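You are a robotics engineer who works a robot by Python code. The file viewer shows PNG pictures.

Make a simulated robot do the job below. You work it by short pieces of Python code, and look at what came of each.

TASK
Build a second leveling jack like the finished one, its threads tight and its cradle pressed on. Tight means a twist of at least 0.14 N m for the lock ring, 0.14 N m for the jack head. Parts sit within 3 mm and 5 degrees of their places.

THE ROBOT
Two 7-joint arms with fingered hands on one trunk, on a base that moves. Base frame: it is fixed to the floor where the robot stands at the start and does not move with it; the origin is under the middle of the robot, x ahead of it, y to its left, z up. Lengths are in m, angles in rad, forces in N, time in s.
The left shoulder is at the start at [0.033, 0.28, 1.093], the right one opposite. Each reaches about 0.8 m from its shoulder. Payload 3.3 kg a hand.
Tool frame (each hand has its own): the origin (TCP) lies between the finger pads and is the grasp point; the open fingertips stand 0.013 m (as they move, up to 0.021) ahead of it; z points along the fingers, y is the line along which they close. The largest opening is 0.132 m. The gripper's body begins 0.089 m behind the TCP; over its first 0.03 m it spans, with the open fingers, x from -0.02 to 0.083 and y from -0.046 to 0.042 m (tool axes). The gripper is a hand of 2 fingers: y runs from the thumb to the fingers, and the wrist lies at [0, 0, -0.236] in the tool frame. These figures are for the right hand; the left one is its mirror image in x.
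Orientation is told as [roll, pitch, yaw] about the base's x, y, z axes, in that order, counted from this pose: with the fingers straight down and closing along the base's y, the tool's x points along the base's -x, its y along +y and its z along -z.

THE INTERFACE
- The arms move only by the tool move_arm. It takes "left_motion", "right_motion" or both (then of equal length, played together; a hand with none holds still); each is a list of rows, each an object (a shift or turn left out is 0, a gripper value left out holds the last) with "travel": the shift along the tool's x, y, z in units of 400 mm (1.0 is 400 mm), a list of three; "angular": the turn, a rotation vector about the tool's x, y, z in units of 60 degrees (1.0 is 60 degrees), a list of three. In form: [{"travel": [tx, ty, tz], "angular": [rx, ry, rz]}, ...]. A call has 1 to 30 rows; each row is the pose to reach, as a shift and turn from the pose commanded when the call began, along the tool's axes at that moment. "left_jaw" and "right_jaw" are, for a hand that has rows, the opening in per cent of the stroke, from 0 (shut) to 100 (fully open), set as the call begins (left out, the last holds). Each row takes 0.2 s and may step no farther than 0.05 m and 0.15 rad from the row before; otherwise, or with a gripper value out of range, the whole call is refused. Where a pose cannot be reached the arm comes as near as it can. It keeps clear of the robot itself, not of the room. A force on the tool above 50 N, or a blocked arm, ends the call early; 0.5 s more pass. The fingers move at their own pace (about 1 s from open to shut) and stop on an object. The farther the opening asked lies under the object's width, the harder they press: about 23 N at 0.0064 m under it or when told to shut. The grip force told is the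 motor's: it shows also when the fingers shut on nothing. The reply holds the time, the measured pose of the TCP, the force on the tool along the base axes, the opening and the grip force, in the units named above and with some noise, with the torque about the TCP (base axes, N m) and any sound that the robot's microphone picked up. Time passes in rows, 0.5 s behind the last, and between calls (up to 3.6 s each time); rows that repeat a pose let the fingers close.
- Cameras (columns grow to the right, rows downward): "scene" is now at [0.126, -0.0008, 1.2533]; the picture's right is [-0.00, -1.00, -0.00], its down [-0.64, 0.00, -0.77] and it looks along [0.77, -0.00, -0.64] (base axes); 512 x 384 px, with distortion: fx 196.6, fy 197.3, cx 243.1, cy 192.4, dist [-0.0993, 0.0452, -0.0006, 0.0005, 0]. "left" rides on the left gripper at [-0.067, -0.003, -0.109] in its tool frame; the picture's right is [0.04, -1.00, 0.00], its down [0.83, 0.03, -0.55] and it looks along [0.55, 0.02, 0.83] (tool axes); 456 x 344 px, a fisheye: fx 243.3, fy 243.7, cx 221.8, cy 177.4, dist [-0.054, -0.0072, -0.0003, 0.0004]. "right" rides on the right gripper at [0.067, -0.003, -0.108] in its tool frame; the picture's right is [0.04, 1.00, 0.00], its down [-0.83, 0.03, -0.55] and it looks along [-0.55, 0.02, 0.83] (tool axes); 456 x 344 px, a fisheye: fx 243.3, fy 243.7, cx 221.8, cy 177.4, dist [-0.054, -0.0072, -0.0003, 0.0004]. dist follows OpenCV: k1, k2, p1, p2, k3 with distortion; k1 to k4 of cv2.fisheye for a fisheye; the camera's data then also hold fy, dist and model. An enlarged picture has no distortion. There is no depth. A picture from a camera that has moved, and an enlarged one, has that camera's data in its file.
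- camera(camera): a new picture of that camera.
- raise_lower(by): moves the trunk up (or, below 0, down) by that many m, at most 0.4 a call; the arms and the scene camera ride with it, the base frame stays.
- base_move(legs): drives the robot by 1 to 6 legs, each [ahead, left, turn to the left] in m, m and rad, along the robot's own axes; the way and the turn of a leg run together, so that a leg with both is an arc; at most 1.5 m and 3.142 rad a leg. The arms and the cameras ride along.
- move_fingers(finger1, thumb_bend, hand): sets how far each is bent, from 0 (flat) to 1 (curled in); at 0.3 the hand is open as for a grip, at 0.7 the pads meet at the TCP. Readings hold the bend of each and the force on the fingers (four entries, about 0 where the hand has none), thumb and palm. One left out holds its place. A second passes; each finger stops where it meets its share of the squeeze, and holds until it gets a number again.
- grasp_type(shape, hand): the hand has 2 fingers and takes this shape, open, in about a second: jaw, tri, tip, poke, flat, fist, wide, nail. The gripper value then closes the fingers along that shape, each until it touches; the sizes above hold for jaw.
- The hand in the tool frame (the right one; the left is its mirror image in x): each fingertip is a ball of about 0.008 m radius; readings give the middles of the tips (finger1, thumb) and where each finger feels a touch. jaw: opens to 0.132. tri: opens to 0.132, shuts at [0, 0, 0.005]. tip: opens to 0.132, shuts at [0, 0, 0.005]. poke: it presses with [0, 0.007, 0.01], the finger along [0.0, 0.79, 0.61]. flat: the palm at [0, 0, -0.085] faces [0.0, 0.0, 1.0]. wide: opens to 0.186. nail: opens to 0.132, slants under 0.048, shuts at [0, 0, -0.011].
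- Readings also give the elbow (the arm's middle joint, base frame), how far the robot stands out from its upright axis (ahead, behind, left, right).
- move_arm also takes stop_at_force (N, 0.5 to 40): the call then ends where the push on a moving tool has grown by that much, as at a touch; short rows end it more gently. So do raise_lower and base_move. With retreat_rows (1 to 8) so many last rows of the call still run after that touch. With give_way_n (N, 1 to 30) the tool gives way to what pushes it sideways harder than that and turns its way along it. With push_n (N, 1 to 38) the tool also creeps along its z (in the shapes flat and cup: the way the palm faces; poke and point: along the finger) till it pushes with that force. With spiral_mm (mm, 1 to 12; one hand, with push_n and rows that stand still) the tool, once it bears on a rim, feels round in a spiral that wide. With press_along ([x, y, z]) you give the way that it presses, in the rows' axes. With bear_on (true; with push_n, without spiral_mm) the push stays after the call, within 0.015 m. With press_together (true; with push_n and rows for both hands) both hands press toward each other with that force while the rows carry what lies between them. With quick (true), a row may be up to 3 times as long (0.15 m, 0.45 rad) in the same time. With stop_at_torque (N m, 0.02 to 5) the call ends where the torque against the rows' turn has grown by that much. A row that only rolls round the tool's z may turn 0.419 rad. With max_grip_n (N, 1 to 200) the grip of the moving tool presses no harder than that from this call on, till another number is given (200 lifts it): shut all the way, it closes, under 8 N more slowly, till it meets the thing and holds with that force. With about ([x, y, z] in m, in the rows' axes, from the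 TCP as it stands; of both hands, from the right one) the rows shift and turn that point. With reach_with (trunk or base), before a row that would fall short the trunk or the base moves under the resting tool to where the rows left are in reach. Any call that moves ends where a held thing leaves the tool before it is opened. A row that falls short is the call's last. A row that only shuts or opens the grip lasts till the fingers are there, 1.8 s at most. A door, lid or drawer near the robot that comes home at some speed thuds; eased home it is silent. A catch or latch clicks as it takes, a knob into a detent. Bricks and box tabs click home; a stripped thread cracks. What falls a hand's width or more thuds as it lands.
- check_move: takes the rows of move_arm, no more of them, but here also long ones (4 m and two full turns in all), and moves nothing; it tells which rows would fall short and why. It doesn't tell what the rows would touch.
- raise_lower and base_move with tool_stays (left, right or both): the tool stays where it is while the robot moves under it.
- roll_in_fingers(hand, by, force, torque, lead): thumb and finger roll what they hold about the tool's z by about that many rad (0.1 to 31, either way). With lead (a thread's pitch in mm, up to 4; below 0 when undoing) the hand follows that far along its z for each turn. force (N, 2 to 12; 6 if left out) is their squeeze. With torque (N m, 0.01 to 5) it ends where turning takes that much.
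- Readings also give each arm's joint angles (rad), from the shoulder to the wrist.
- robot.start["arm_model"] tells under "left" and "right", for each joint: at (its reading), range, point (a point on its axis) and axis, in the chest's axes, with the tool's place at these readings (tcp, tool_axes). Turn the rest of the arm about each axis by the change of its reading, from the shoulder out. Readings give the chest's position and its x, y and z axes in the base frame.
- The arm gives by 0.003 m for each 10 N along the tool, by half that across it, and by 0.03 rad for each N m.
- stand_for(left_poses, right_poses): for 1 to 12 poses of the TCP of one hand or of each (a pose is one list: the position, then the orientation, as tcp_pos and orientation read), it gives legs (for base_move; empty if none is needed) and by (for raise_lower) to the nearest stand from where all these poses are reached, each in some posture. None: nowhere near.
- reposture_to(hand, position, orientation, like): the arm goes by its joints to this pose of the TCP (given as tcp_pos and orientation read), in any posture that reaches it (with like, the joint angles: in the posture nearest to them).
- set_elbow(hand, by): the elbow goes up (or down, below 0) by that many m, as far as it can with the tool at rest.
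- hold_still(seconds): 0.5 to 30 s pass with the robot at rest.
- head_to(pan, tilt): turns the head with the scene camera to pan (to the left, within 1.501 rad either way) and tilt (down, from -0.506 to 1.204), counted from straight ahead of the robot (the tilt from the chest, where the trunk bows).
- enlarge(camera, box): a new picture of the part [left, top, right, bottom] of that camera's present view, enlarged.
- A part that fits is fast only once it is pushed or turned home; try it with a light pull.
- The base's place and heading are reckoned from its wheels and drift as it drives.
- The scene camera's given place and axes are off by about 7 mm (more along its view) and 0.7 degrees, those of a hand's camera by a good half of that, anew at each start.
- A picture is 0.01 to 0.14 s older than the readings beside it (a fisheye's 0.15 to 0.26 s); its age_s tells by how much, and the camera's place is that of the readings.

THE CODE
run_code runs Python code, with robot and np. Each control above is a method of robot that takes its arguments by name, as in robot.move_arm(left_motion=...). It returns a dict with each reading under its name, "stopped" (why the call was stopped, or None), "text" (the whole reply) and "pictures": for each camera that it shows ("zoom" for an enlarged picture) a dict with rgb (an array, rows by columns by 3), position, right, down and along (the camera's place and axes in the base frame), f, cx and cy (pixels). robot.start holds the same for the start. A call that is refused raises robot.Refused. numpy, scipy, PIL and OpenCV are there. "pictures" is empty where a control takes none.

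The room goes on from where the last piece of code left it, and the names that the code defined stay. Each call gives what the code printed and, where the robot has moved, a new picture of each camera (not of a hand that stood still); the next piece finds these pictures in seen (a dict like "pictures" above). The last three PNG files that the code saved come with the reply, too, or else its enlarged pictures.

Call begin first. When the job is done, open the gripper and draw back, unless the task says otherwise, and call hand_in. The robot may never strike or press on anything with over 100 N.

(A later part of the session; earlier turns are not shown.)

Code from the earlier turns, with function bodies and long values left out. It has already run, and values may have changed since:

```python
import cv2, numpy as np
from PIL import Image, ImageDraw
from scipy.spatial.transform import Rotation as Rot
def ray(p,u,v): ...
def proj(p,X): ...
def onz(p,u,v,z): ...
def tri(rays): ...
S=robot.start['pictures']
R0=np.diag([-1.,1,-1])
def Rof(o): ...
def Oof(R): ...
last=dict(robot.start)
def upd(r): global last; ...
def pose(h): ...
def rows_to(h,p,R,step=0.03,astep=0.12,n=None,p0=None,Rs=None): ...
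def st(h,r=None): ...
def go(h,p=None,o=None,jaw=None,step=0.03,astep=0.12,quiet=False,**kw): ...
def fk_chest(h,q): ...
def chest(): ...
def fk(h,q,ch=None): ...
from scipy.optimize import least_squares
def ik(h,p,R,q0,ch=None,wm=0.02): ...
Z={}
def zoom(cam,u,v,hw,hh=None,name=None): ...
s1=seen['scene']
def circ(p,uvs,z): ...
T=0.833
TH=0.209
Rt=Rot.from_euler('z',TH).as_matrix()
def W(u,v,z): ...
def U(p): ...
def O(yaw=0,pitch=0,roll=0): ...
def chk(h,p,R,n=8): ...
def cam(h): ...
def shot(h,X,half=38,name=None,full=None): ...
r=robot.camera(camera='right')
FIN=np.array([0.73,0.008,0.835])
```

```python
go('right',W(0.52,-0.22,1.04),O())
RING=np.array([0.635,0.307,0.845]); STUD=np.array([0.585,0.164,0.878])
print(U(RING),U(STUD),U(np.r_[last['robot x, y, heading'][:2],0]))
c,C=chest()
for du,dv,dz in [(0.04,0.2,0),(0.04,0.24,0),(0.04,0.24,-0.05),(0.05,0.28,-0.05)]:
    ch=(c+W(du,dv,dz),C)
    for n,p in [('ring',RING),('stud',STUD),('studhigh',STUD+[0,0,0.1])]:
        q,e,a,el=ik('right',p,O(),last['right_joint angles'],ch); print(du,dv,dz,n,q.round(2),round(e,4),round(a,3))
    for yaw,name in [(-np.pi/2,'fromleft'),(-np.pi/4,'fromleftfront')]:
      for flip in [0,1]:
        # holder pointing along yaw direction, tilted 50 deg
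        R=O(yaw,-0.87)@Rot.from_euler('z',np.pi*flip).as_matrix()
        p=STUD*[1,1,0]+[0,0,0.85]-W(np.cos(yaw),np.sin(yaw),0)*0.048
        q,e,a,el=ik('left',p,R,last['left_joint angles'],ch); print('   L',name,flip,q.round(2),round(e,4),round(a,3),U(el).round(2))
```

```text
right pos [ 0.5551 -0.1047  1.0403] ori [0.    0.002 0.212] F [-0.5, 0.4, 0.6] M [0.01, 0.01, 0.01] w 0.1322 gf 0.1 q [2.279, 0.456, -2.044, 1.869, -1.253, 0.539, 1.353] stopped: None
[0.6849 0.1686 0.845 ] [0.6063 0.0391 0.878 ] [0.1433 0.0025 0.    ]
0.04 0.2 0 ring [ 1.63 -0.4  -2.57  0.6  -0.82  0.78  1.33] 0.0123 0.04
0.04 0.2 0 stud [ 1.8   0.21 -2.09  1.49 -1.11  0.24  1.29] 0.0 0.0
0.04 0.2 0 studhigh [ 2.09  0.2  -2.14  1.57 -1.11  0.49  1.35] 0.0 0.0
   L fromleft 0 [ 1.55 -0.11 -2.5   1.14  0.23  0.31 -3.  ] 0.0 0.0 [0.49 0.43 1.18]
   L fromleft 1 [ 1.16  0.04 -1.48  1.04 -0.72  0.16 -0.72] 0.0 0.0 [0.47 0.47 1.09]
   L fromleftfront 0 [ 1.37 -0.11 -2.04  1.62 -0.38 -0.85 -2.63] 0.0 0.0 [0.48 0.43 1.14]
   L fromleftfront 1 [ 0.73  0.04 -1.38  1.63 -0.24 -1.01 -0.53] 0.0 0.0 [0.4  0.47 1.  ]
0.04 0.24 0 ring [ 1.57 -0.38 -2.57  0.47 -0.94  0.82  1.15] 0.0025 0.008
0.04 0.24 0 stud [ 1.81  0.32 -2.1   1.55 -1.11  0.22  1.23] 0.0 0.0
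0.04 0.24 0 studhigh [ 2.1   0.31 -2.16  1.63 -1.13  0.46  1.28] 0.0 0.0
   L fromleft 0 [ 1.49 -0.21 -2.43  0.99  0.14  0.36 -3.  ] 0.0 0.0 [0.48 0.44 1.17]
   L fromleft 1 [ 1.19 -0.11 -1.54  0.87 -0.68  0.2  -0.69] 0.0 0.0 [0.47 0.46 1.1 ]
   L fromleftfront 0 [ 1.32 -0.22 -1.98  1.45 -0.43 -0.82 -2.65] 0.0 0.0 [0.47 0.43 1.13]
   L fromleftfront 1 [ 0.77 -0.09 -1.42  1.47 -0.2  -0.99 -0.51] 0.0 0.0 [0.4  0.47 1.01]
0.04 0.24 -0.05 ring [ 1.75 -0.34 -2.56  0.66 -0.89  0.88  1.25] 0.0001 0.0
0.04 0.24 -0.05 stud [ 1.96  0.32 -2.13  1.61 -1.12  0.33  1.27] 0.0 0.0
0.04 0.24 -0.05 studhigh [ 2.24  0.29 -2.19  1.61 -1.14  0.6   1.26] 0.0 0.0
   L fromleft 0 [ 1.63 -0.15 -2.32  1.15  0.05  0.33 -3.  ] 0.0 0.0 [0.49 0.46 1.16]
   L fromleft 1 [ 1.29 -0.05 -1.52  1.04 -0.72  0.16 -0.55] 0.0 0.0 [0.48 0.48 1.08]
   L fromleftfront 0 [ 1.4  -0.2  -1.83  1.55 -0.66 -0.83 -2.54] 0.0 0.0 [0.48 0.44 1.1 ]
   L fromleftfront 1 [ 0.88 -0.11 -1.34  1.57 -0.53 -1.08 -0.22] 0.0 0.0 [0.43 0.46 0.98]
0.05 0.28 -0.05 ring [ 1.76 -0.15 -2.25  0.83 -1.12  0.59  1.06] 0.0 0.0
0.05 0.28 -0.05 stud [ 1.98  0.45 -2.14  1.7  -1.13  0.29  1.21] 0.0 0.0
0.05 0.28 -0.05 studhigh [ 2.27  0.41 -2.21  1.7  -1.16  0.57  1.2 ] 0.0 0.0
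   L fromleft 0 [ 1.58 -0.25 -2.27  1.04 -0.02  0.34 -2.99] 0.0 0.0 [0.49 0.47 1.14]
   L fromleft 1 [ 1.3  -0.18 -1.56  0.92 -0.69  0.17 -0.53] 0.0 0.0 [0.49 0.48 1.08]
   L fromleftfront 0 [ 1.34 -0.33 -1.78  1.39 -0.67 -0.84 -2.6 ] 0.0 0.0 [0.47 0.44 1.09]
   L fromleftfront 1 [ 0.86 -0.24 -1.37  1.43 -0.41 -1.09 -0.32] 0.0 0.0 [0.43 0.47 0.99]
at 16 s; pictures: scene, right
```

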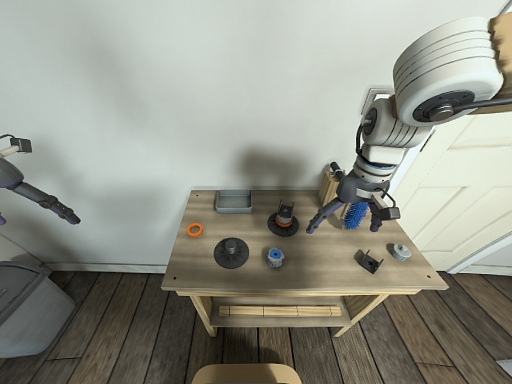

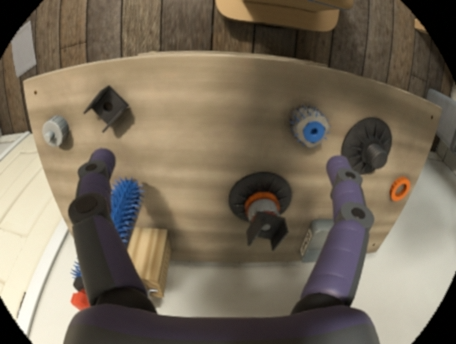

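```python
print('legs',U(onz(S['scene'],193,317,0)),U(onz(S['scene'],312,291,0)),U(onz(s1,197,321,0)),U(onz(s1,306,298,0)))
r=upd(robot.base_move(legs=[[0.0,0.27,0.0],[0.045,0.0,0.0]])); print(r['stopped'],r['robot x, y, heading'],U(np.r_[last['robot x, y, heading'][:2],0]))
r=upd(robot.raise_lower(by=-0.04));st('left');st('right');print(U(pose('right')[0]))
```

```text
legs [0.5527 0.1789 0.    ] [ 0.5459 -0.5636  0.    ] [0.5535 0.1776 0.    ] [ 0.5398 -0.5513  0.    ]
None [0.1234, 0.3043, 0.226] [0.1839 0.2721 0.    ]
left pos [0.3823 0.7941 1.0587] ori [-0.001 -0.005  0.221] F [0.0, -1.1, -0.2] M [0.03, 0.0, 0.01] w 0.1319 gf 0.1 q [2.67, 0.806, -2.459, 1.737, -1.466, 0.642, -2.496] stopped: None
right pos [0.5422 0.1698 1.0006] ori [-0.001  0.     0.221] F [-0.1, -0.2, 0.1] M [-0.01, -0.01, -0.02] w 0.1322 gf 0.0 q [2.147, 0.501, -1.817, 1.854, -1.464, 0.459, 1.319] stopped: None
[0.5656 0.0536 1.0006]
at 20 s; pictures: scene, right, left
```

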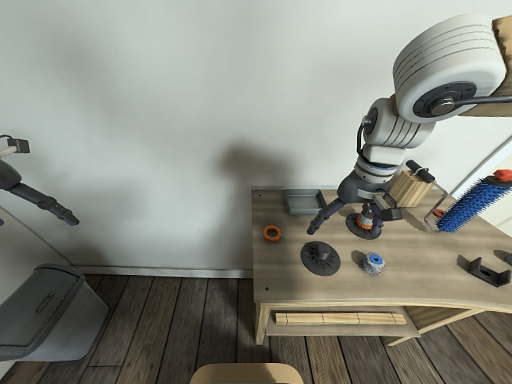

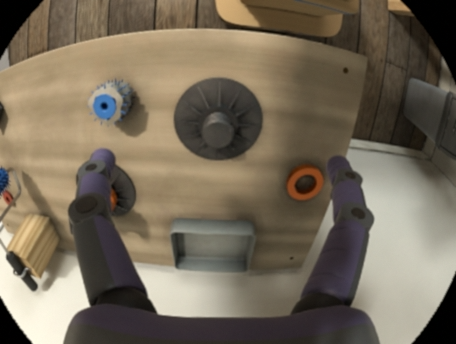

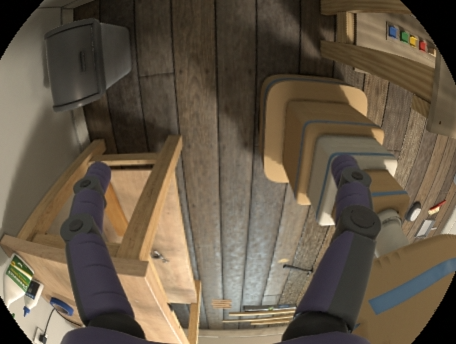

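```python
def bare_zoom(h,full,X,rad,name):
    uv=proj(full,X)[0]; d=np.linalg.norm(np.array(X)-full['position'])
    half=max(36,1.25*243*rad/d)
    c=(np.array(X)-full['position'])@full['along']/d
    if not(15<uv[0]<441 and 15<uv[1]<329) or c<0.3: return None
    z=zoom(h,uv[0],uv[1],half,half,name=name); z['tcp']=pose(h); z['hand']=h
    return z
p=cam('right')
PL=onz(p,218,118,0.838); RG=onz(p,306,182,0.846); BC=onz(p,104,106,0.875); SC=onz(p,345,70,0.835)
print(U(PL),U(RG),U(BC),U(SC))
FULL={}
def view(i,h='right'):
    upd(robot.hold_still(seconds=0.5))
    p=cam(h); FULL[i]=p; p['tcp']=pose(h)
    for n,X,rad in [('pl',PL+[0,0,0.01],0.06),('rg',RG,0.032),('bc',BC,0.02),('sc',SC,0.01)]:
        bare_zoom(h,p,X,rad,f'{n}_{i}')
view(0)
for i,(pp,R) in enumerate([(W(0.63,0.09,0.95),O(0)),(W(0.61,0.07,0.96),O(-1.2)),(W(0.61,0.07,0.96),O(1.2)),(W(0.61,0.07,0.96),O(2.4)),(W(0.60,0.05,0.96),O(3.6))],1):
    go('right',pp,R); view(i)
print([k for k in Z if '_' in k])
def sheet(names,fn,ov=None,sz=456,cols=3):
    ims=[]
    for n in names:
        p=Z[n] if isinstance(n,str) else n
        im=Image.fromarray(p['rgb']).convert('RGB')
        if ov: im=ov(n,im)
        if isinstance(n,str): ImageDraw.Draw(im).text((3,3),n,fill=(255,255,0))
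        ims.append(im)
    w=max(i.width for i in ims);hh=max(i.height for i in ims)
    rows=(len(ims)+cols-1)//cols
    S_=Image.new('RGB',(w*min(cols,len(ims)),hh*rows))
    for k,im in enumerate(ims): S_.paste(im,((k%cols)*w,(k//cols)*hh))
    S_.save(fn)
sheet([k for k in Z if k.startswith('pl_')],'a.png');sheet([k for k in Z if k.startswith('rg_')],'b.png');sheet([k for k in Z if k.startswith('bc_')],'c.png')
```

```text
[0.5957 0.0507 0.838 ] [0.6755 0.1766 0.846 ] [ 0.5684 -0.0751  0.875 ] [0.5152 0.2026 0.835 ]
right pos [0.5981 0.2198 0.9526] ori [-0.004  0.     0.214] F [-0.3, -0.2, 0.0] M [0.02, 0.0, -0.02] w 0.1322 gf 0.0 q [2.093, 0.246, -2.091, 1.499, -1.218, 0.496, 1.225] stopped: None
right pos [0.5815 0.195  0.9569] ori [ 0.004  0.007 -0.994] F [0.5, -0.9, 0.0] M [0.0, 0.01, -0.02] w 0.1322 gf 0.1 q [2.101, 0.377, -2.012, 1.655, -1.278, 0.438, 2.456] stopped: None
right pos [0.5818 0.195  0.9622] ori [0.003 0.008 1.41 ] F [0.0, 0.1, -0.3] M [0.0, -0.02, -0.01] w 0.1322 gf 0.2 q [2.213, 0.312, -2.196, 1.672, -1.107, 0.534, 0.112] stopped: None
right pos [0.5812 0.1952 0.9592] ori [0.001 0.001 2.61 ] F [0.1, 0.2, 0.0] M [-0.02, 0.05, 0.01] w 0.1322 gf 0.1 q [2.229, 0.302, -2.238, 1.688, -1.052, 0.536, -1.063] stopped: None
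right pos [0.5781 0.1726 0.9616] ori [ 0.    -0.002 -2.467] F [0.0, -0.3, 0.0] M [0.01, 0.03, 0.02] w 0.1322 gf 0.0 q [2.234, 0.386, -2.213, 1.749, -1.098, 0.503, -2.299] stopped: None
['pl_0', 'rg_0', 'bc_0', 'sc_0', 'pl_1', 'rg_1', 'bc_1', 'pl_2', 'rg_2', 'bc_2', 'pl_3', 'rg_3', 'sc_3', 'pl_4', 'rg_4', 'bc_4', 'sc_4', 'pl_5', 'bc_5', 'sc_5']
at 37 s; pictures: scene, right, a.png, b.png, c.png
```

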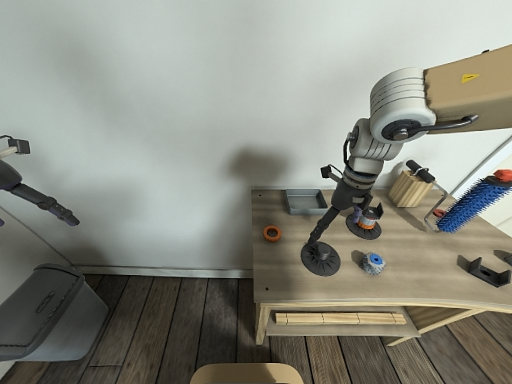

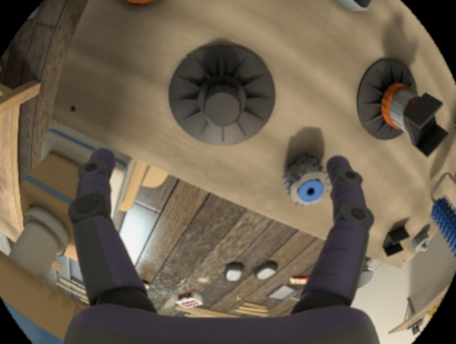

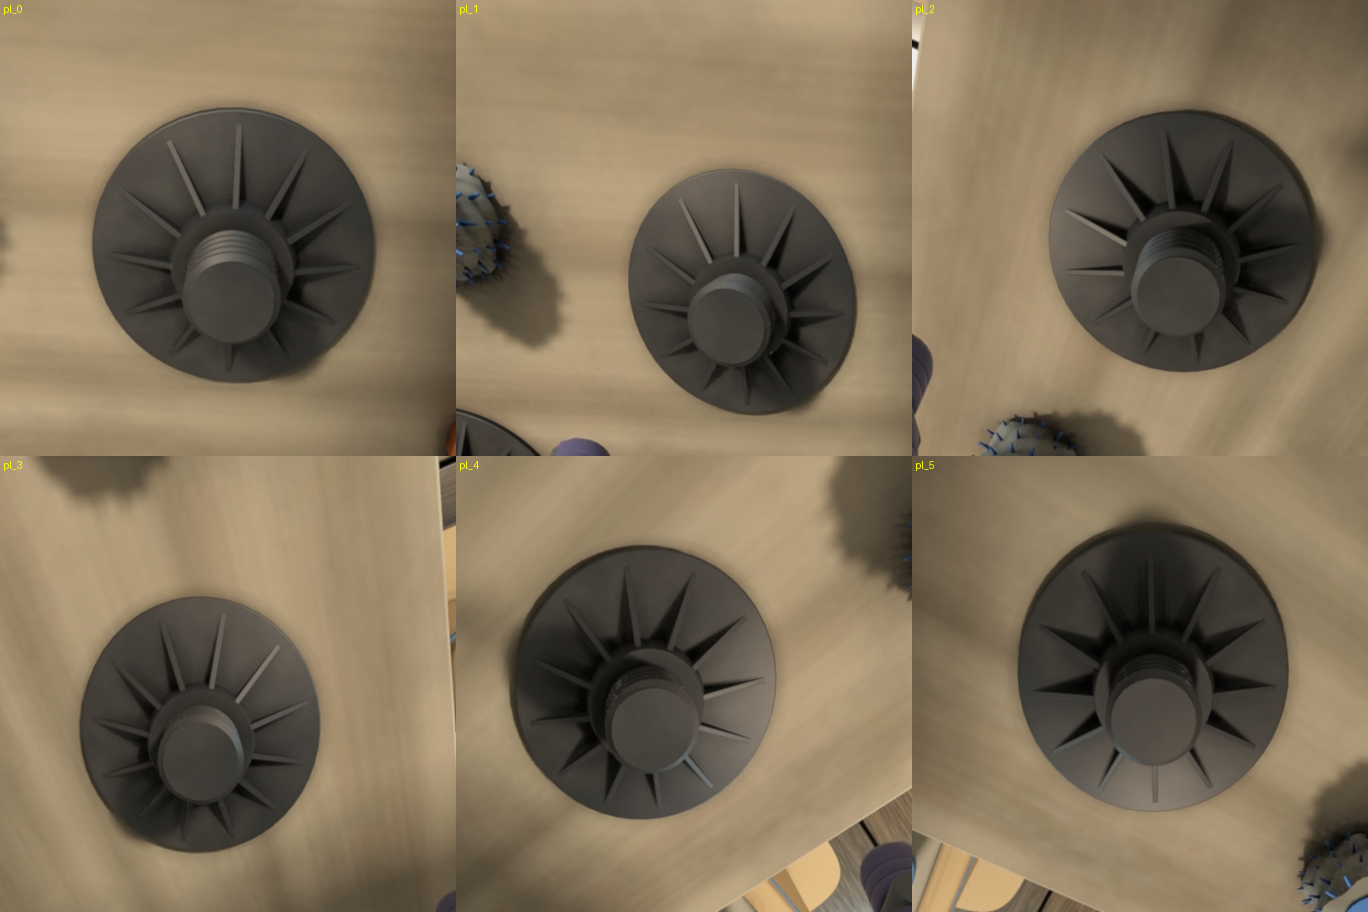

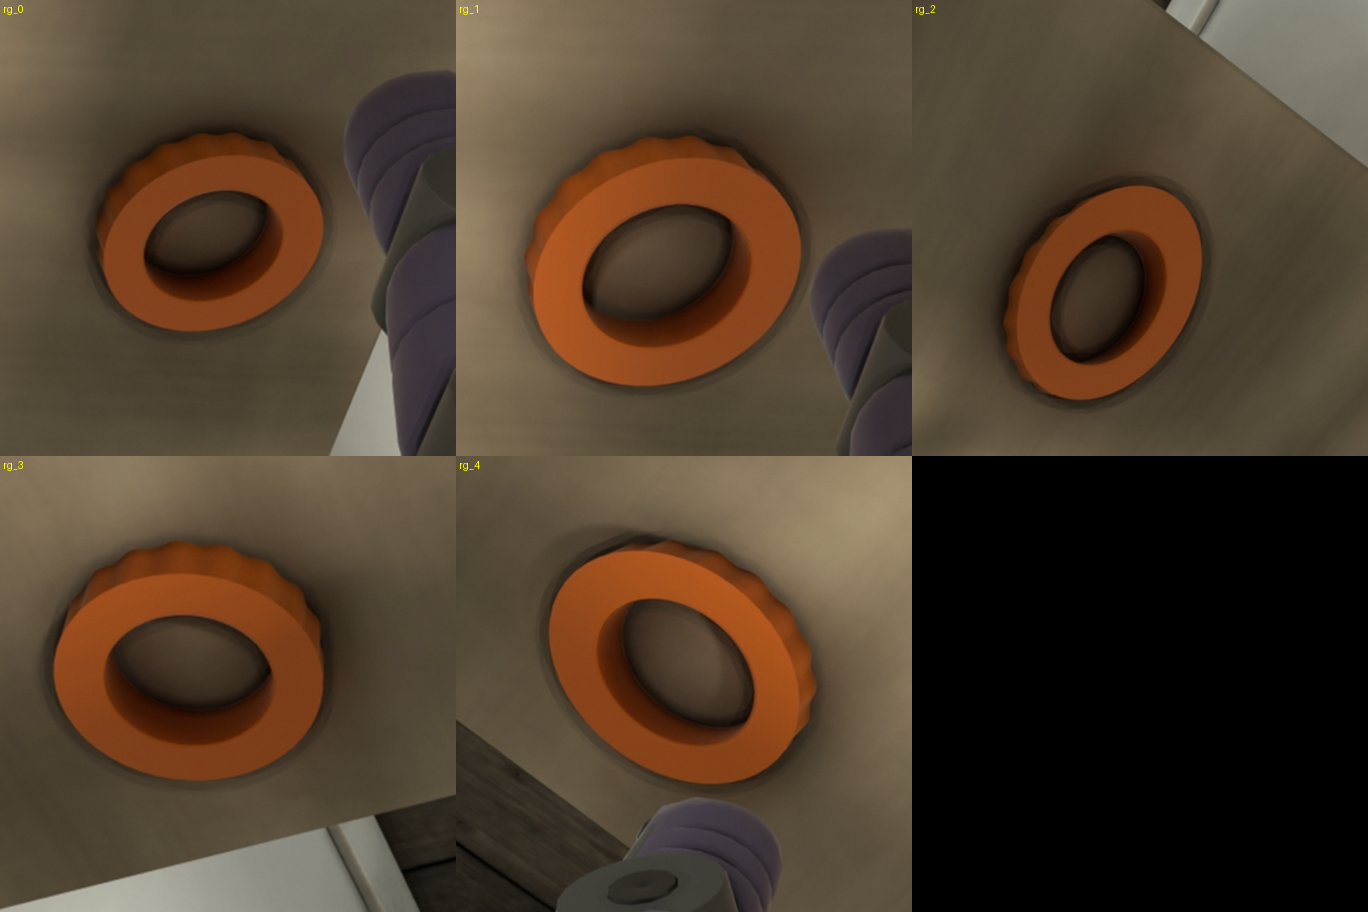

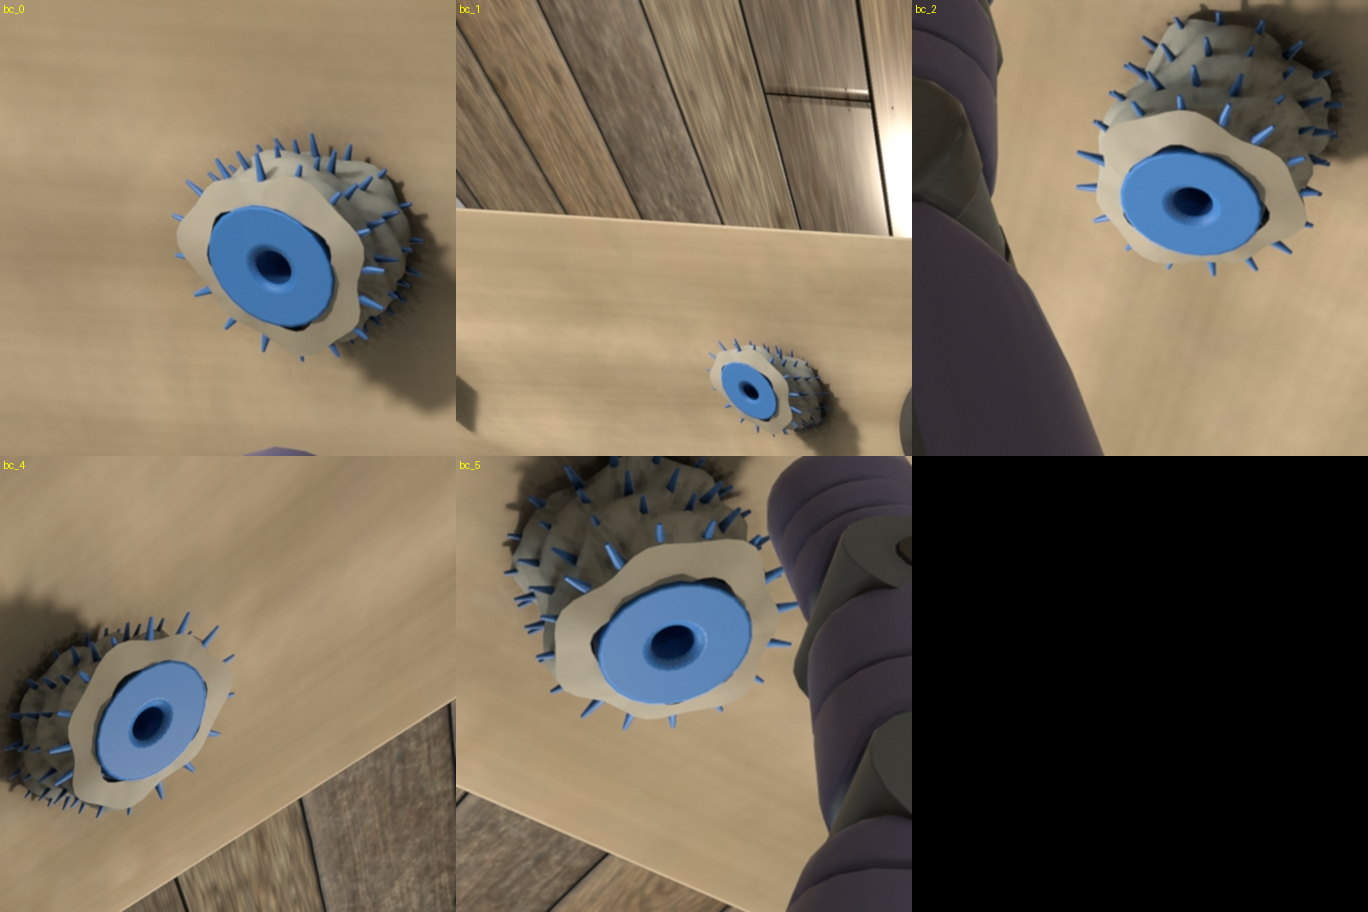

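```python
from scipy.ndimage import map_coordinates, gaussian_filter
CAL={'right':np.zeros(6),'left':np.zeros(6)}
def fix(p,c=None,extra=None):
    c=CAL[p.get('hand','right')] if c is None else c
    if extra is not None: c=c+extra
    Rc=np.c_[p['right'],p['down'],p['along']]
    u,_,vt=np.linalg.svd(Rc);Rc=u@vt
    R2=Rc@Rot.from_rotvec(c[3:]).as_matrix()
    q=dict(p);q['position']=np.array(p['position'])+Rc@c[:3];q['right'],q['down'],q['along']=R2.T
    return q
obs={'rg':{0:(213,245),1:(211,276),2:(196,296),3:(189,224),4:(220,216)},
'bc':{0:(271,266),1:(293,391),2:(279,203),4:(151,265),5:(219,187)},
'pl':{0:(231,302),1:(272,324),2:(265,296),3:(200,307),4:(198,273),5:(241,265)}}
def res(x):
    o=[]
    for j,n in enumerate(obs):
        for i,uv in obs[n].items():
            p=fix(Z[f'{n}_{i}'],x[:6]); o+=list((proj(p,x[6+3*j:9+3*j])[0]-uv)/p['f']*1000)
    return np.r_[o,x[:3]/0.004,x[3:6]/0.007]
x0=np.r_[np.zeros(6),RG,BC,PL+[0,0,0.04]]
s=least_squares(res,x0,x_scale=0.01);print(s.x[:6],s.x[6:].reshape(-1,3),s.fun.round(1))
CAL['right']=s.x[:6].copy(); P0=s.x[6:].reshape(-1,3)
def cpts(c,r,n=72,Rn=None,a=None):
    a=np.linspace(0,2*np.pi,n,endpoint=False) if a is None else a
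    P=np.c_[np.cos(a),np.sin(a),0*a]*r
    return np.array(c)+(P if Rn is None else P@Rn.T)
def drawc(p,im,circs,col=(0,255,0)):
    d=ImageDraw.Draw(im)
    for c in circs:
        for u,v in proj(p,cpts(c[0],c[1],48,c[2] if len(c)>2 else None)): d.point((u,v),fill=col);d.point((u+1,v),fill=col)
    return im
st_=P0[2]
sheet([k for k in Z if k.startswith('pl_')],'a.png',lambda n,im:drawc(fix(Z[n]),im,[(st_,0.016),(st_-[0,0,0.042],0.056)]))
sheet([k for k in Z if k.startswith('rg_')],'b.png',lambda n,im:drawc(fix(Z[n]),im,[(P0[0],0.0177),(P0[0],0.0283)]))
```

```text
[ 0.0012 -0.0044  0.0008  0.0022 -0.0039  0.0022] [[0.639  0.3274 0.8201]
 [0.5766 0.0341 0.8532]
 [0.5812 0.1749 0.8572]] [ 0.   0.4 -1.5 -0.   3.  -0.6  0.3  0.9  4.1 -0.7 -1.3 -0.2 -1.6 -1.4  1.5 -0.5 -4.3  0.7  4.5  1.5 -0.7 -1.5 -3.   2.4  0.3 -2.5  2.5 -0.7 -3.7
  1.8  2.7  0.5  0.3 -1.1  0.2  0.3 -0.6  0.3]
at 37 s; pictures: a.png, b.png
```

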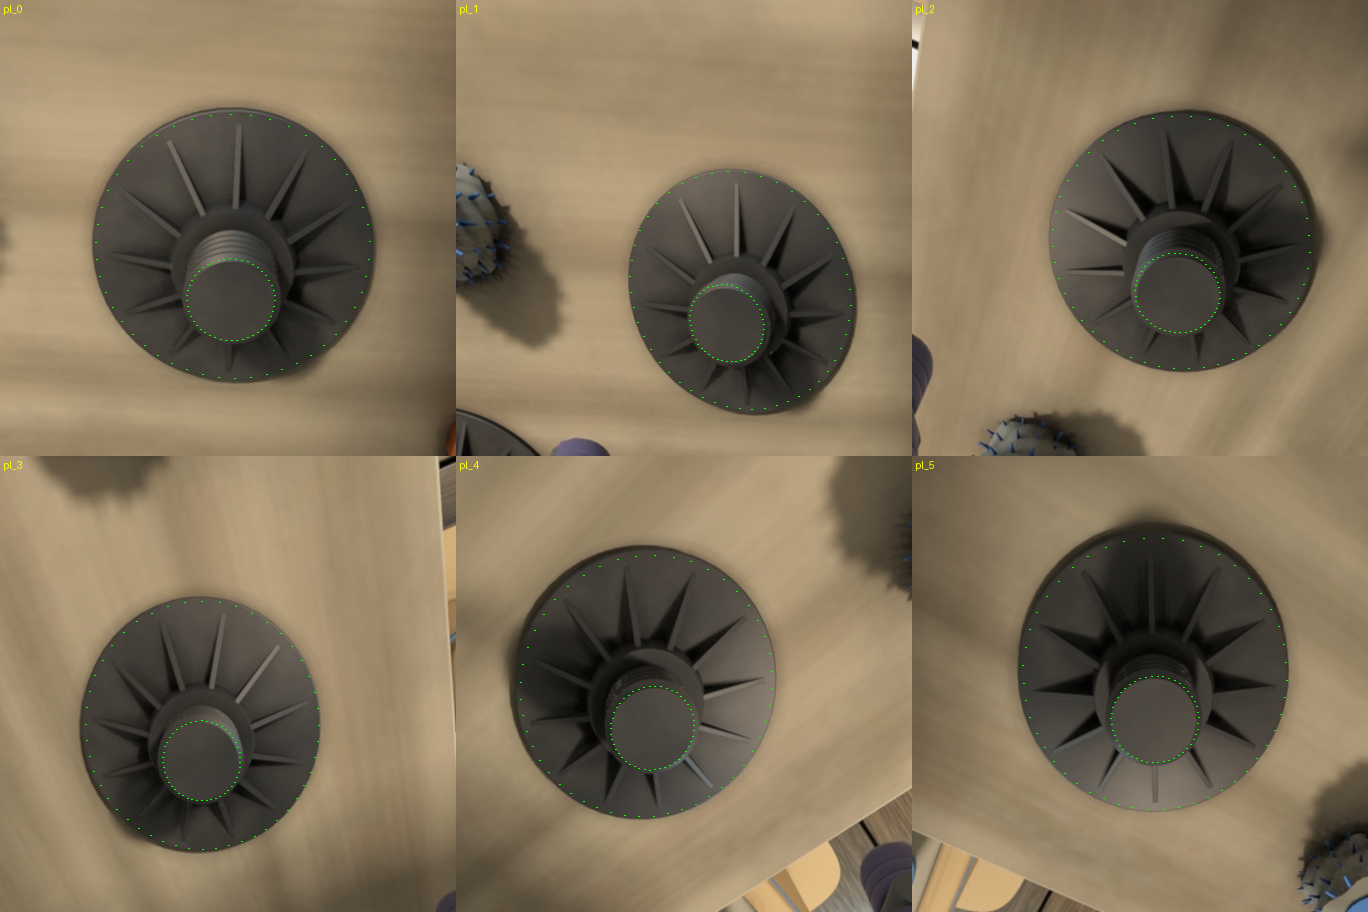

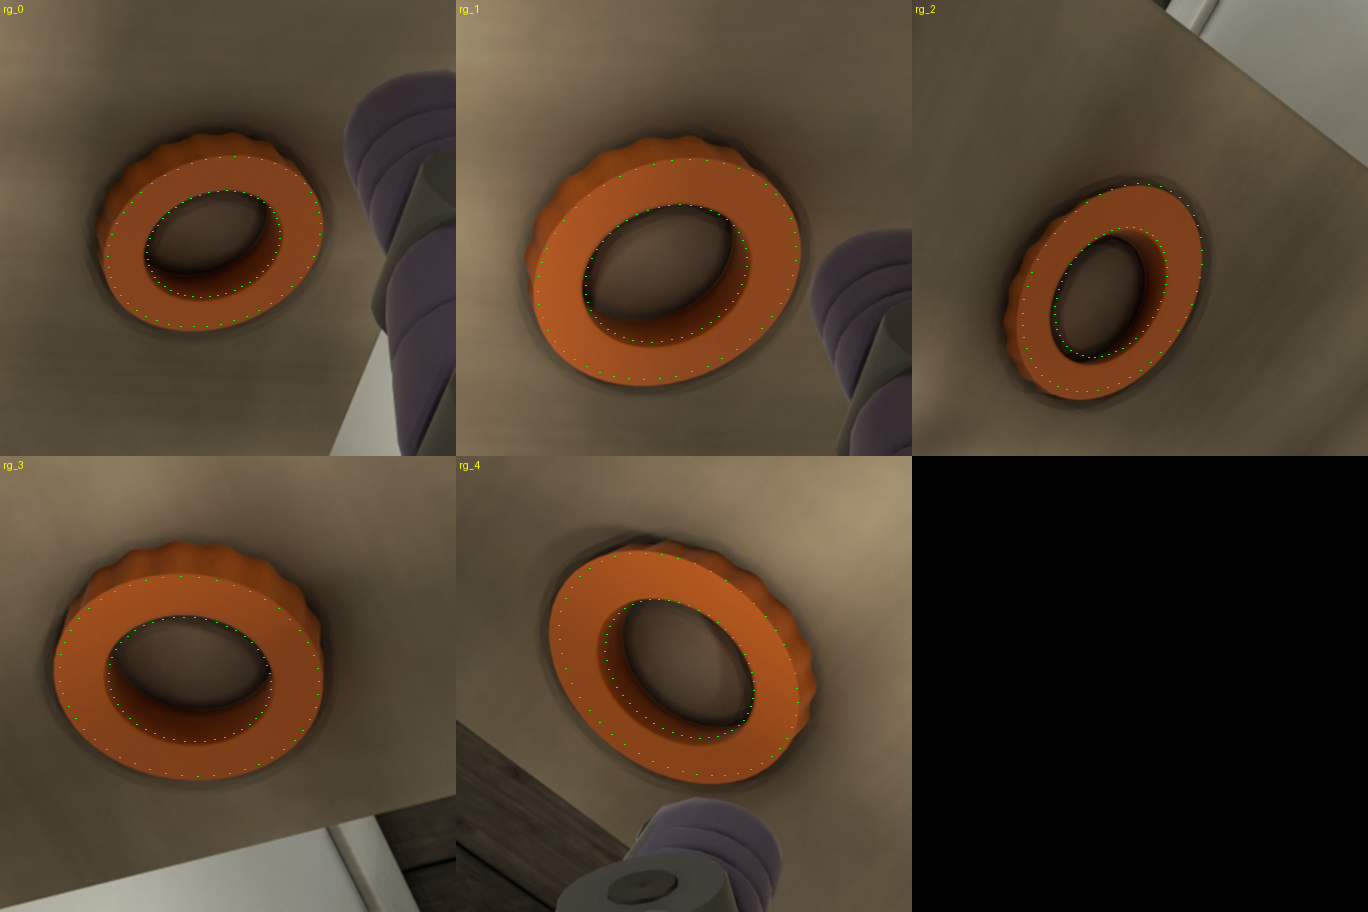

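```python
PL=P0[2]-[0,0,0.04]; RG=P0[0].copy(); BC=P0[1].copy(); SC=onz(fix(FULL[0]),345,70,0.81)
go('right',W(0.60,0.05,0.96),O(1.8)); 
go('right',W(0.58,0.10,0.93),O(0,-0.45)); view(6)
go('right',W(0.61,0.12,0.94),O(0,0,0.4)); view(7)
go('right',W(0.61,0.07,0.94),O(0,0,-0.35)); view(8)
go('right',W(0.64,0.12,0.93),O(0)); view(9)
def edges(p,c,r,w=7,Rn=None,n=90,arc=None,thr=2.0,sig=1.0,pol=0):
    a=np.linspace(0,2*np.pi,n,endpoint=False) if arc is None else np.linspace(arc[0],arc[1],n)
    uv=proj(p,cpts(c,r,Rn=Rn,a=a)); uv2=proj(p,cpts(c,r,Rn=Rn,a=a+1e-3)); uv3=proj(p,cpts(c,r*1.01,Rn=Rn,a=a))
    t=uv2-uv;t/=np.linalg.norm(t,axis=1)[:,None];nn=np.c_[t[:,1],-t[:,0]]
    nn*=np.sign(((uv3-uv)*nn).sum(1))[:,None]
    im=gaussian_filter(p['rgb'].astype(float),(sig,sig,0)); H,Wd=im.shape[:2]
    ss=np.arange(-w,w+.01,0.25); out=[]
    for q,m in zip(uv,nn):
        P=q+ss[:,None]*m
        if P.min()<1 or P[:,0].max()>Wd-2 or P[:,1].max()>H-2: continue
        v=np.stack([map_coordinates(im[...,k],[P[:,1],P[:,0]],order=1) for k in range(3)],1)
        dv=(v[4:]-v[:-4]); g=np.linalg.norm(dv,axis=1)
        if pol: g=g*(dv.sum(1)*pol>0)
        k=g.argmax()
        if g[k]>thr and 0<k<len(g)-1:
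            lo,hi=max(0,k-4),min(len(g),k+5); ww=np.clip(g[lo:hi]-0.7*g[k],0,None)
            out.append(q+m*(ss[2:-2][lo:hi]@ww/ww.sum()))
    return np.array(out)
def cres(p,uv,c,r,Rn=None):
    # pixel distance of edge points from projected circle
    d=((uv[:,0]-p['cx'])/p['f'])[:,None]*p['right']+((uv[:,1]-p['cy'])/p['f'])[:,None]*p['down']+p['along']
    Rn_=np.eye(3) if Rn is None else Rn
    o=(p['position']-c)@Rn_; d=d@Rn_
    X=o+d*(-o[2]/d[:,2])[:,None]; a=np.arctan2(X[:,1],X[:,0])
    q=proj(p,cpts(c,r,Rn=Rn,a=a));t=proj(p,cpts(c,r,Rn=Rn,a=a+1e-3))-q;t/=np.linalg.norm(t,axis=1)[:,None]
    e=uv-q; return e[:,0]*t[:,1]-e[:,1]*t[:,0]
def fararc(p,c,half=1.7):
    d=np.array(c)-p['position'];a=np.arctan2(d[1],d[0]);return (a-half,a+half)
# params: cal6, ring c3 ri ro, plate c3 r, blue c3 r, stud z r
x=np.r_[CAL['right'],RG,0.0183,0.0293,PL[:2],0.815,0.0575,BC,0.0145,0.857,0.017]
views=list(range(10))
def circs(x): return {'rg':[(x[6:9],x[9],False),(x[6:9],x[10],True)],'pl':[(x[11:14],x[14],True)],'bc':[(x[15:18],x[18],False)]}
ex=np.zeros((10,6))
for it,w in enumerate([10,6,4,3]):
    E=[]
    for n,cs in circs(x).items():
        for i in views:
            if f'{n}_{i}' not in Z: continue
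            p=fix(Z[f'{n}_{i}'],x[:6]+ex[i])
            for j,(c,r_,far) in enumerate(cs):
                e=edges(p,c,r_,w,n=40,arc=fararc(p,c) if far else None,thr=4)
                if len(e)>10: E.append((n,i,j,e))
    def f(y):
        xx=y[:21];e_=y[21:].reshape(10,6);cs=circs(xx)
        o=[cres(fix(Z[f'{n}_{i}'],xx[:6]+e_[i]),e,*cs[n][j][:2]) for n,i,j,e in E]
        o=np.concatenate(o); o=np.sign(o)*np.sqrt(2*(np.sqrt(1+o**2)-1))/1.5
        return np.r_[o,xx[:3]/0.004,xx[3:6]/0.007,(e_[:,:3]/0.0004).ravel(),(e_[:,3:]/0.002).ravel()]
    s=least_squares(f,np.r_[x,ex.ravel()],x_scale=0.001,max_nfev=12);x=s.x[:21];ex=s.x[21:].reshape(10,6)
    print(x,np.sqrt(np.mean(s.fun**2)))
print(ex*1000)
sheet([k for k in Z if k.startswith('pl_')],'a.png',lambda n,im:drawc(fix(Z[n],x[:6]),im,[(x[11:14],x[14]),(np.r_[x[11:13],0.857],0.017)]),cols=4)
sheet([k for k in Z if k.startswith('rg_')],'b.png',lambda n,im:drawc(fix(Z[n],x[:6]),im,[(x[6:9],x[9]),(x[6:9],x[10])]))
```

```text
right pos [0.5752 0.1732 0.9575] ori [-0.003 -0.003  2.009] F [-0.1, -0.3, 1.1] M [-0.02, 0.06, -0.04] w 0.1322 gf 0.1 q [2.133, 0.442, -2.046, 1.742, -1.253, 0.424, -0.531] stopped: None
right pos [0.5467 0.218  0.9311] ori [ 0.    -0.455  0.207] F [0.6, 0.7, -0.1] M [0.01, -0.04, 0.01] w 0.1322 gf 0.1 q [2.11, 0.318, -2.009, 2.285, -1.22, -0.232, 1.929] stopped: None
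right pos [0.5725 0.2433 0.9401] ori [0.403 0.003 0.21 ] F [0.1, 0.3, 0.1] M [-0.02, 0.03, -0.01] w 0.1322 gf 0.1 q [1.96, 0.597, -1.937, 1.728, -0.972, 0.422, 1.25] stopped: None
right pos [0.5814 0.1972 0.9391] ori [-0.352 -0.002  0.211] F [-0.1, -0.3, 0.8] M [-0.05, 0.01, 0.01] w 0.1322 gf 0.1 q [2.131, -0.04, -2.265, 1.484, -1.306, 0.532, 1.33] stopped: None
right pos [0.6016 0.249  0.931 ] ori [-0.001  0.005  0.212] F [0.5, 0.9, -1.0] M [-0.05, 0.01, 0.01] w 0.1322 gf 0.0 q [2.059, 0.131, -2.164, 1.398, -1.124, 0.536, 1.262] stopped: None
[    0.0002    -0.001     -0.0059     0.0006    -0.0037     0.012      0.6404     0.3271     0.8277     0.0185     0.0294     0.5821     0.1756
     0.8204     0.0588     0.5752     0.034      0.8607     0.016   2014.7382 -1776.8265] 0.7674012927389214
[     -0.0004      -0.0007      -0.007        0.0001       0.0004       0.0083       0.6395       0.3265       0.8302       0.0185       0.0293
       0.5823       0.1755       0.8197       0.0594       0.5761       0.0337       0.8615       0.0162  282168.6792 1598282.877 ] 0.5059544076852769
[       -0.0003        -0.0004        -0.0068         0.0007        -0.0002         0.0091         0.6394         0.3263         0.8306
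         0.0184         0.0292         0.5822         0.1756         0.8201         0.0593         0.5758         0.034          0.8619
         0.0161 -23976528.6089 -70103168.9559] 0.4352586129051979
[-9.4653e-05 -2.1016e-04 -6.8574e-03  8.9827e-04 -6.8260e-04  8.8840e-03  6.3935e-01  3.2621e-01  8.3100e-01  1.8392e-02  2.9183e-02  5.8216e-01
  1.7559e-01  8.2061e-01  5.9159e-02  5.7577e-01  3.4208e-02  8.6235e-01  1.6005e-02 -2.4461e+08 -2.3605e+08] 0.3815172695069489
[[-0.208   0.0236 -0.0061 -0.7552 -0.7797 -0.3943]
 [-0.1524  0.202  -0.1528 -0.6296 -1.9425 -0.0351]
 [ 0.1958  0.0288 -0.2265  0.2332  1.4741 -0.1495]
 [ 0.1844  0.3576 -0.2318 -1.7906 -0.291   2.8709]
 [-0.2921 -0.3144  1.0035 -0.4644  0.7067 -1.3145]
 [ 0.2261  0.0326 -0.4901  0.3854  1.6571 -0.2968]
 [-0.1422  0.1243 -0.43    0.3147 -1.115  -0.8698]
 [ 0.2917 -0.1166 -0.2801  1.8578  1.8139 -1.1656]
 [ 0.305  -0.2821  0.8289  1.29    0.4848  2.0466]
 [-0.409  -0.0576 -0.0835 -0.3684 -2.0632  0.0332]]
at 51 s; pictures: scene, right, a.png, b.png
```

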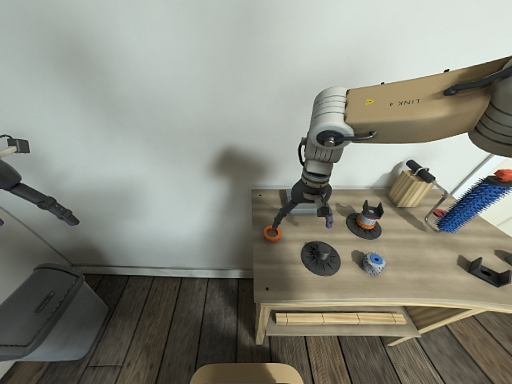

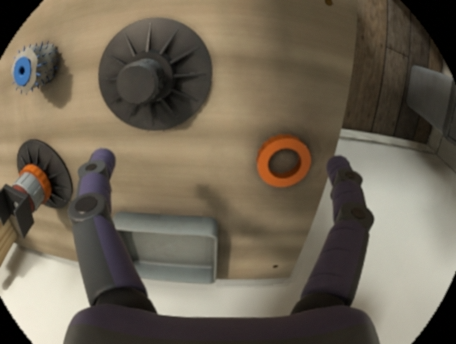

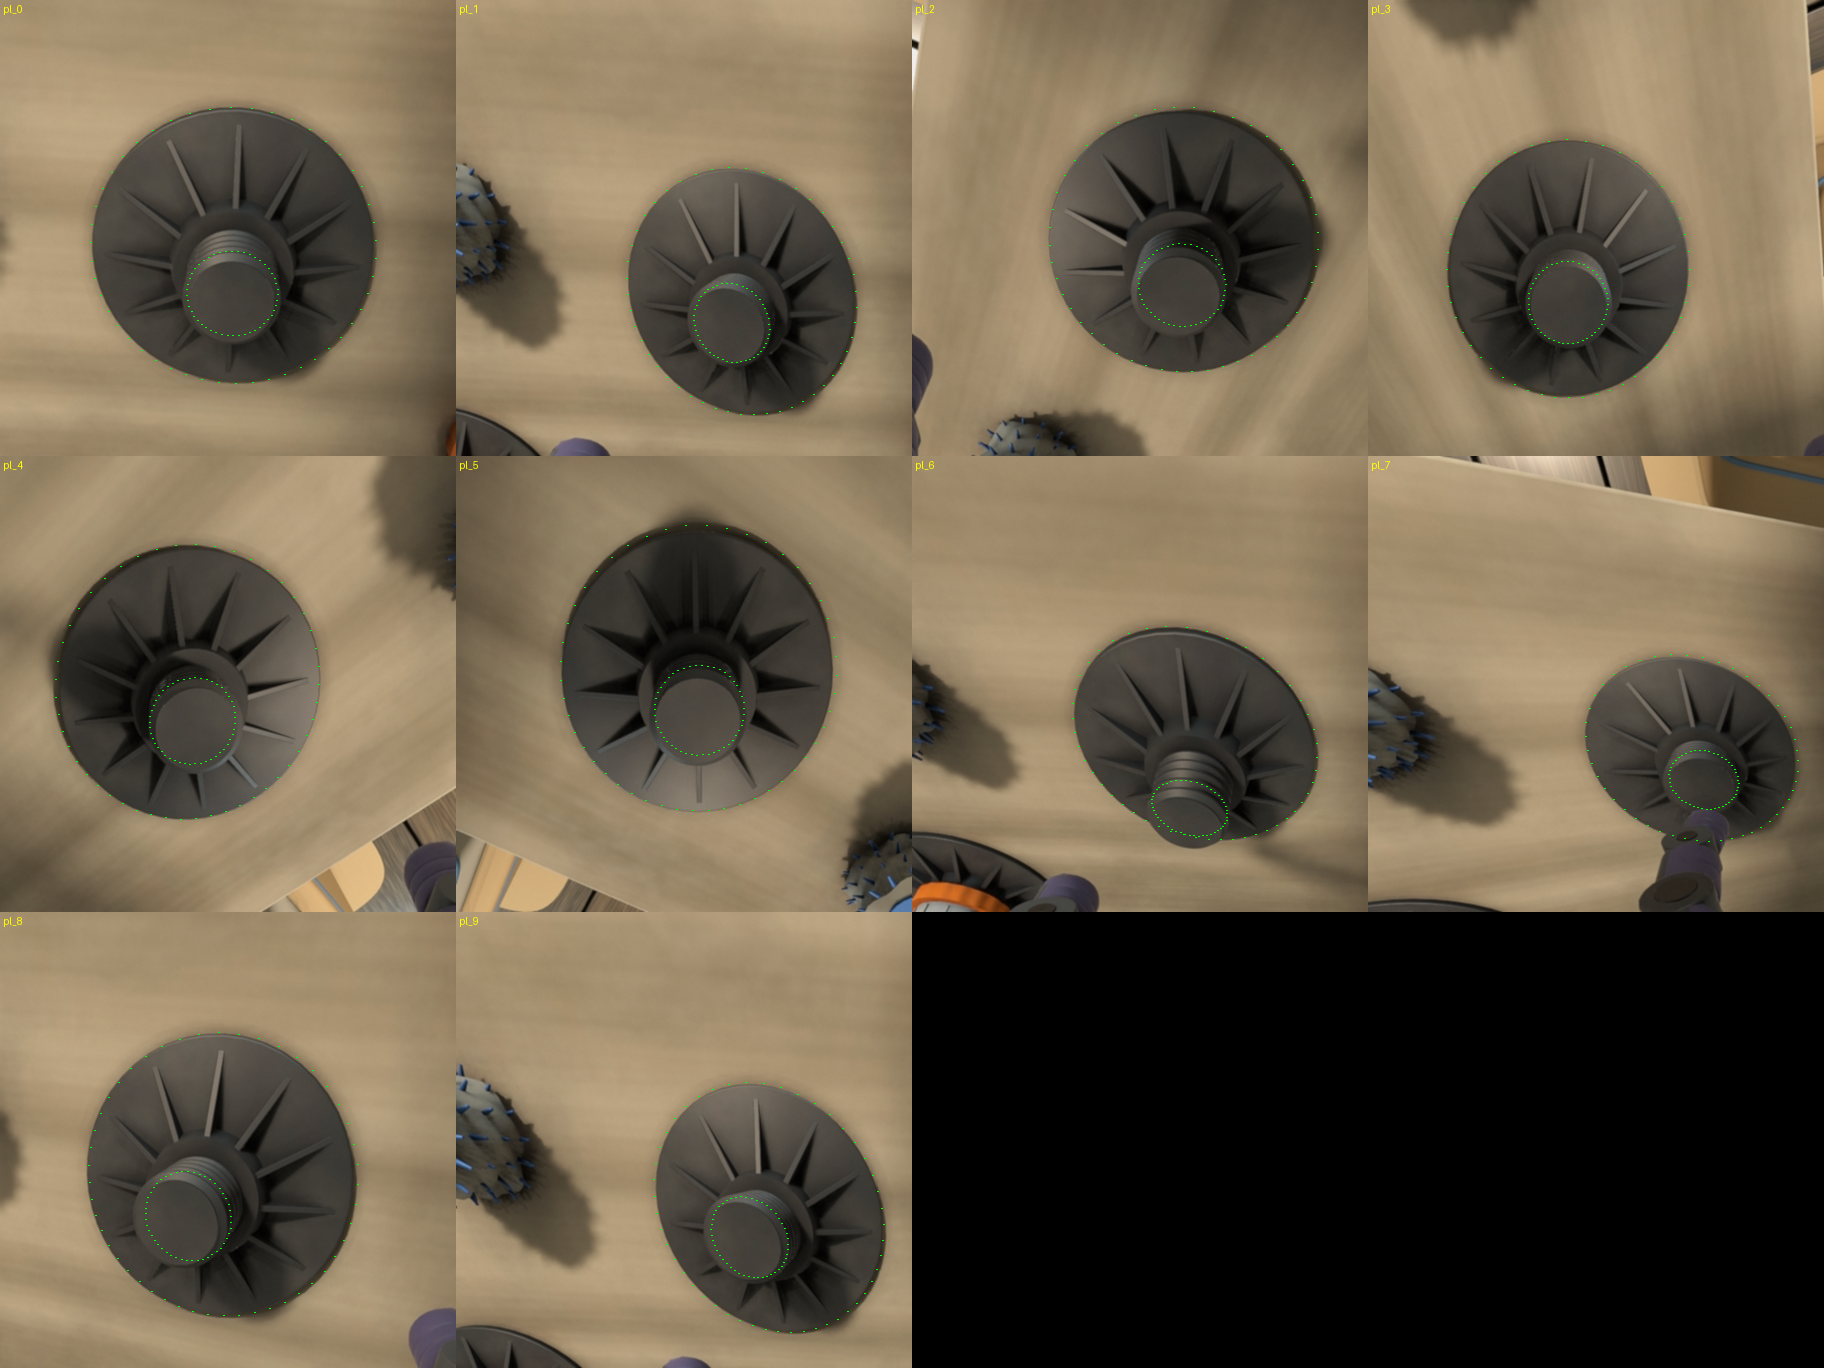

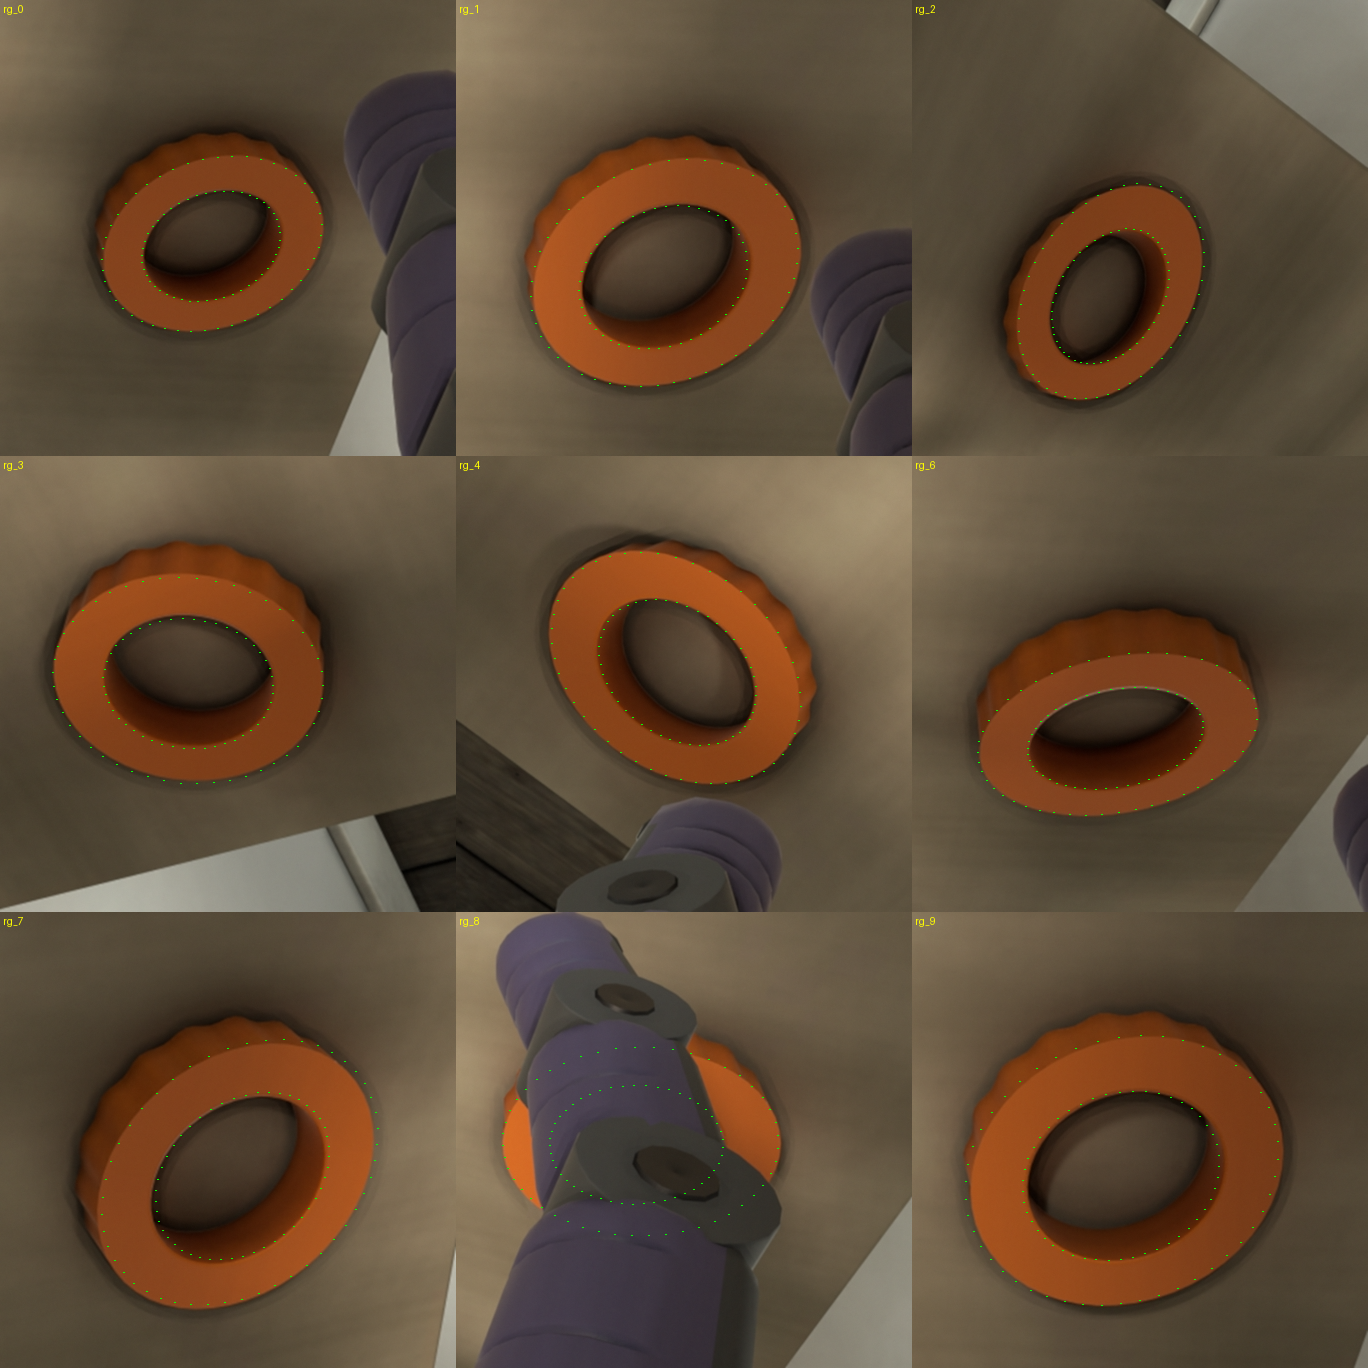

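```python
CAL['right']=x[:6].copy(); EX=ex.copy()
RG=x[6:9].copy(); PLc=x[11:14].copy(); R_RI,R_RO,R_PL=x[9],x[10],x[14]
def rot_sheet(p,fn,ov=None,scale=2,rot=True):
    im=Image.fromarray(p['rgb']).resize((p['rgb'].shape[1]*scale,p['rgb'].shape[0]*scale),Image.BICUBIC)
    if ov:
        d=ImageDraw.Draw(im)
        for c in ov:
            for u,v in (proj(p,cpts(c[0],c[1],60,c[2] if len(c)>2 else None))+0.5)*scale-0.5: d.ellipse((u-0.7,v-0.7,u+0.7,v+0.7),fill=(0,255,0))
    if rot: im=im.rotate(180)
    im.save(fn)
A=lambda z,c=None: np.r_[(PLc if c is None else c)[:2],z]
p6=fix(Z['pl_6'],extra=EX[6])
def bright(p,g=0.6):
    q=dict(p);q['rgb']=(255*(p['rgb']/255.)**g).astype(np.uint8);return q
rot_sheet(bright(p6),'a.png',[(A(0.866),0.0165),(A(0.836),0.0245),(A(0.8206),R_PL),(A(0.817),R_PL)],scale=3)
rot_sheet(fix(Z['rg_6'],extra=EX[6]),'b.png',[(RG,R_RO),(RG-[0,0,0.013],R_RO+0.0005),(RG-[0,0,0.013],R_RI)])
pf=fix(Z['fin2']); 
F0=circ(pf,[(58,90),(346,65),(215,13),(90,133),(315,115),(100,35),(320,30)],0.8206);print(F0)
F0=F0[0]
rot_sheet(bright(pf),'c.png',[(A(0.8206,F0),R_PL),(A(0.836,F0),R_RO),(A(0.849,F0),R_RO),(A(0.875,F0),0.025),(A(0.884,F0),0.0225)],scale=3)
```

```text
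(array([0.738 , 0.0138, 0.8206]), np.float64(0.1197), np.float64(0.0024))
at 51 s; pictures: a.png, b.png, c.png
```

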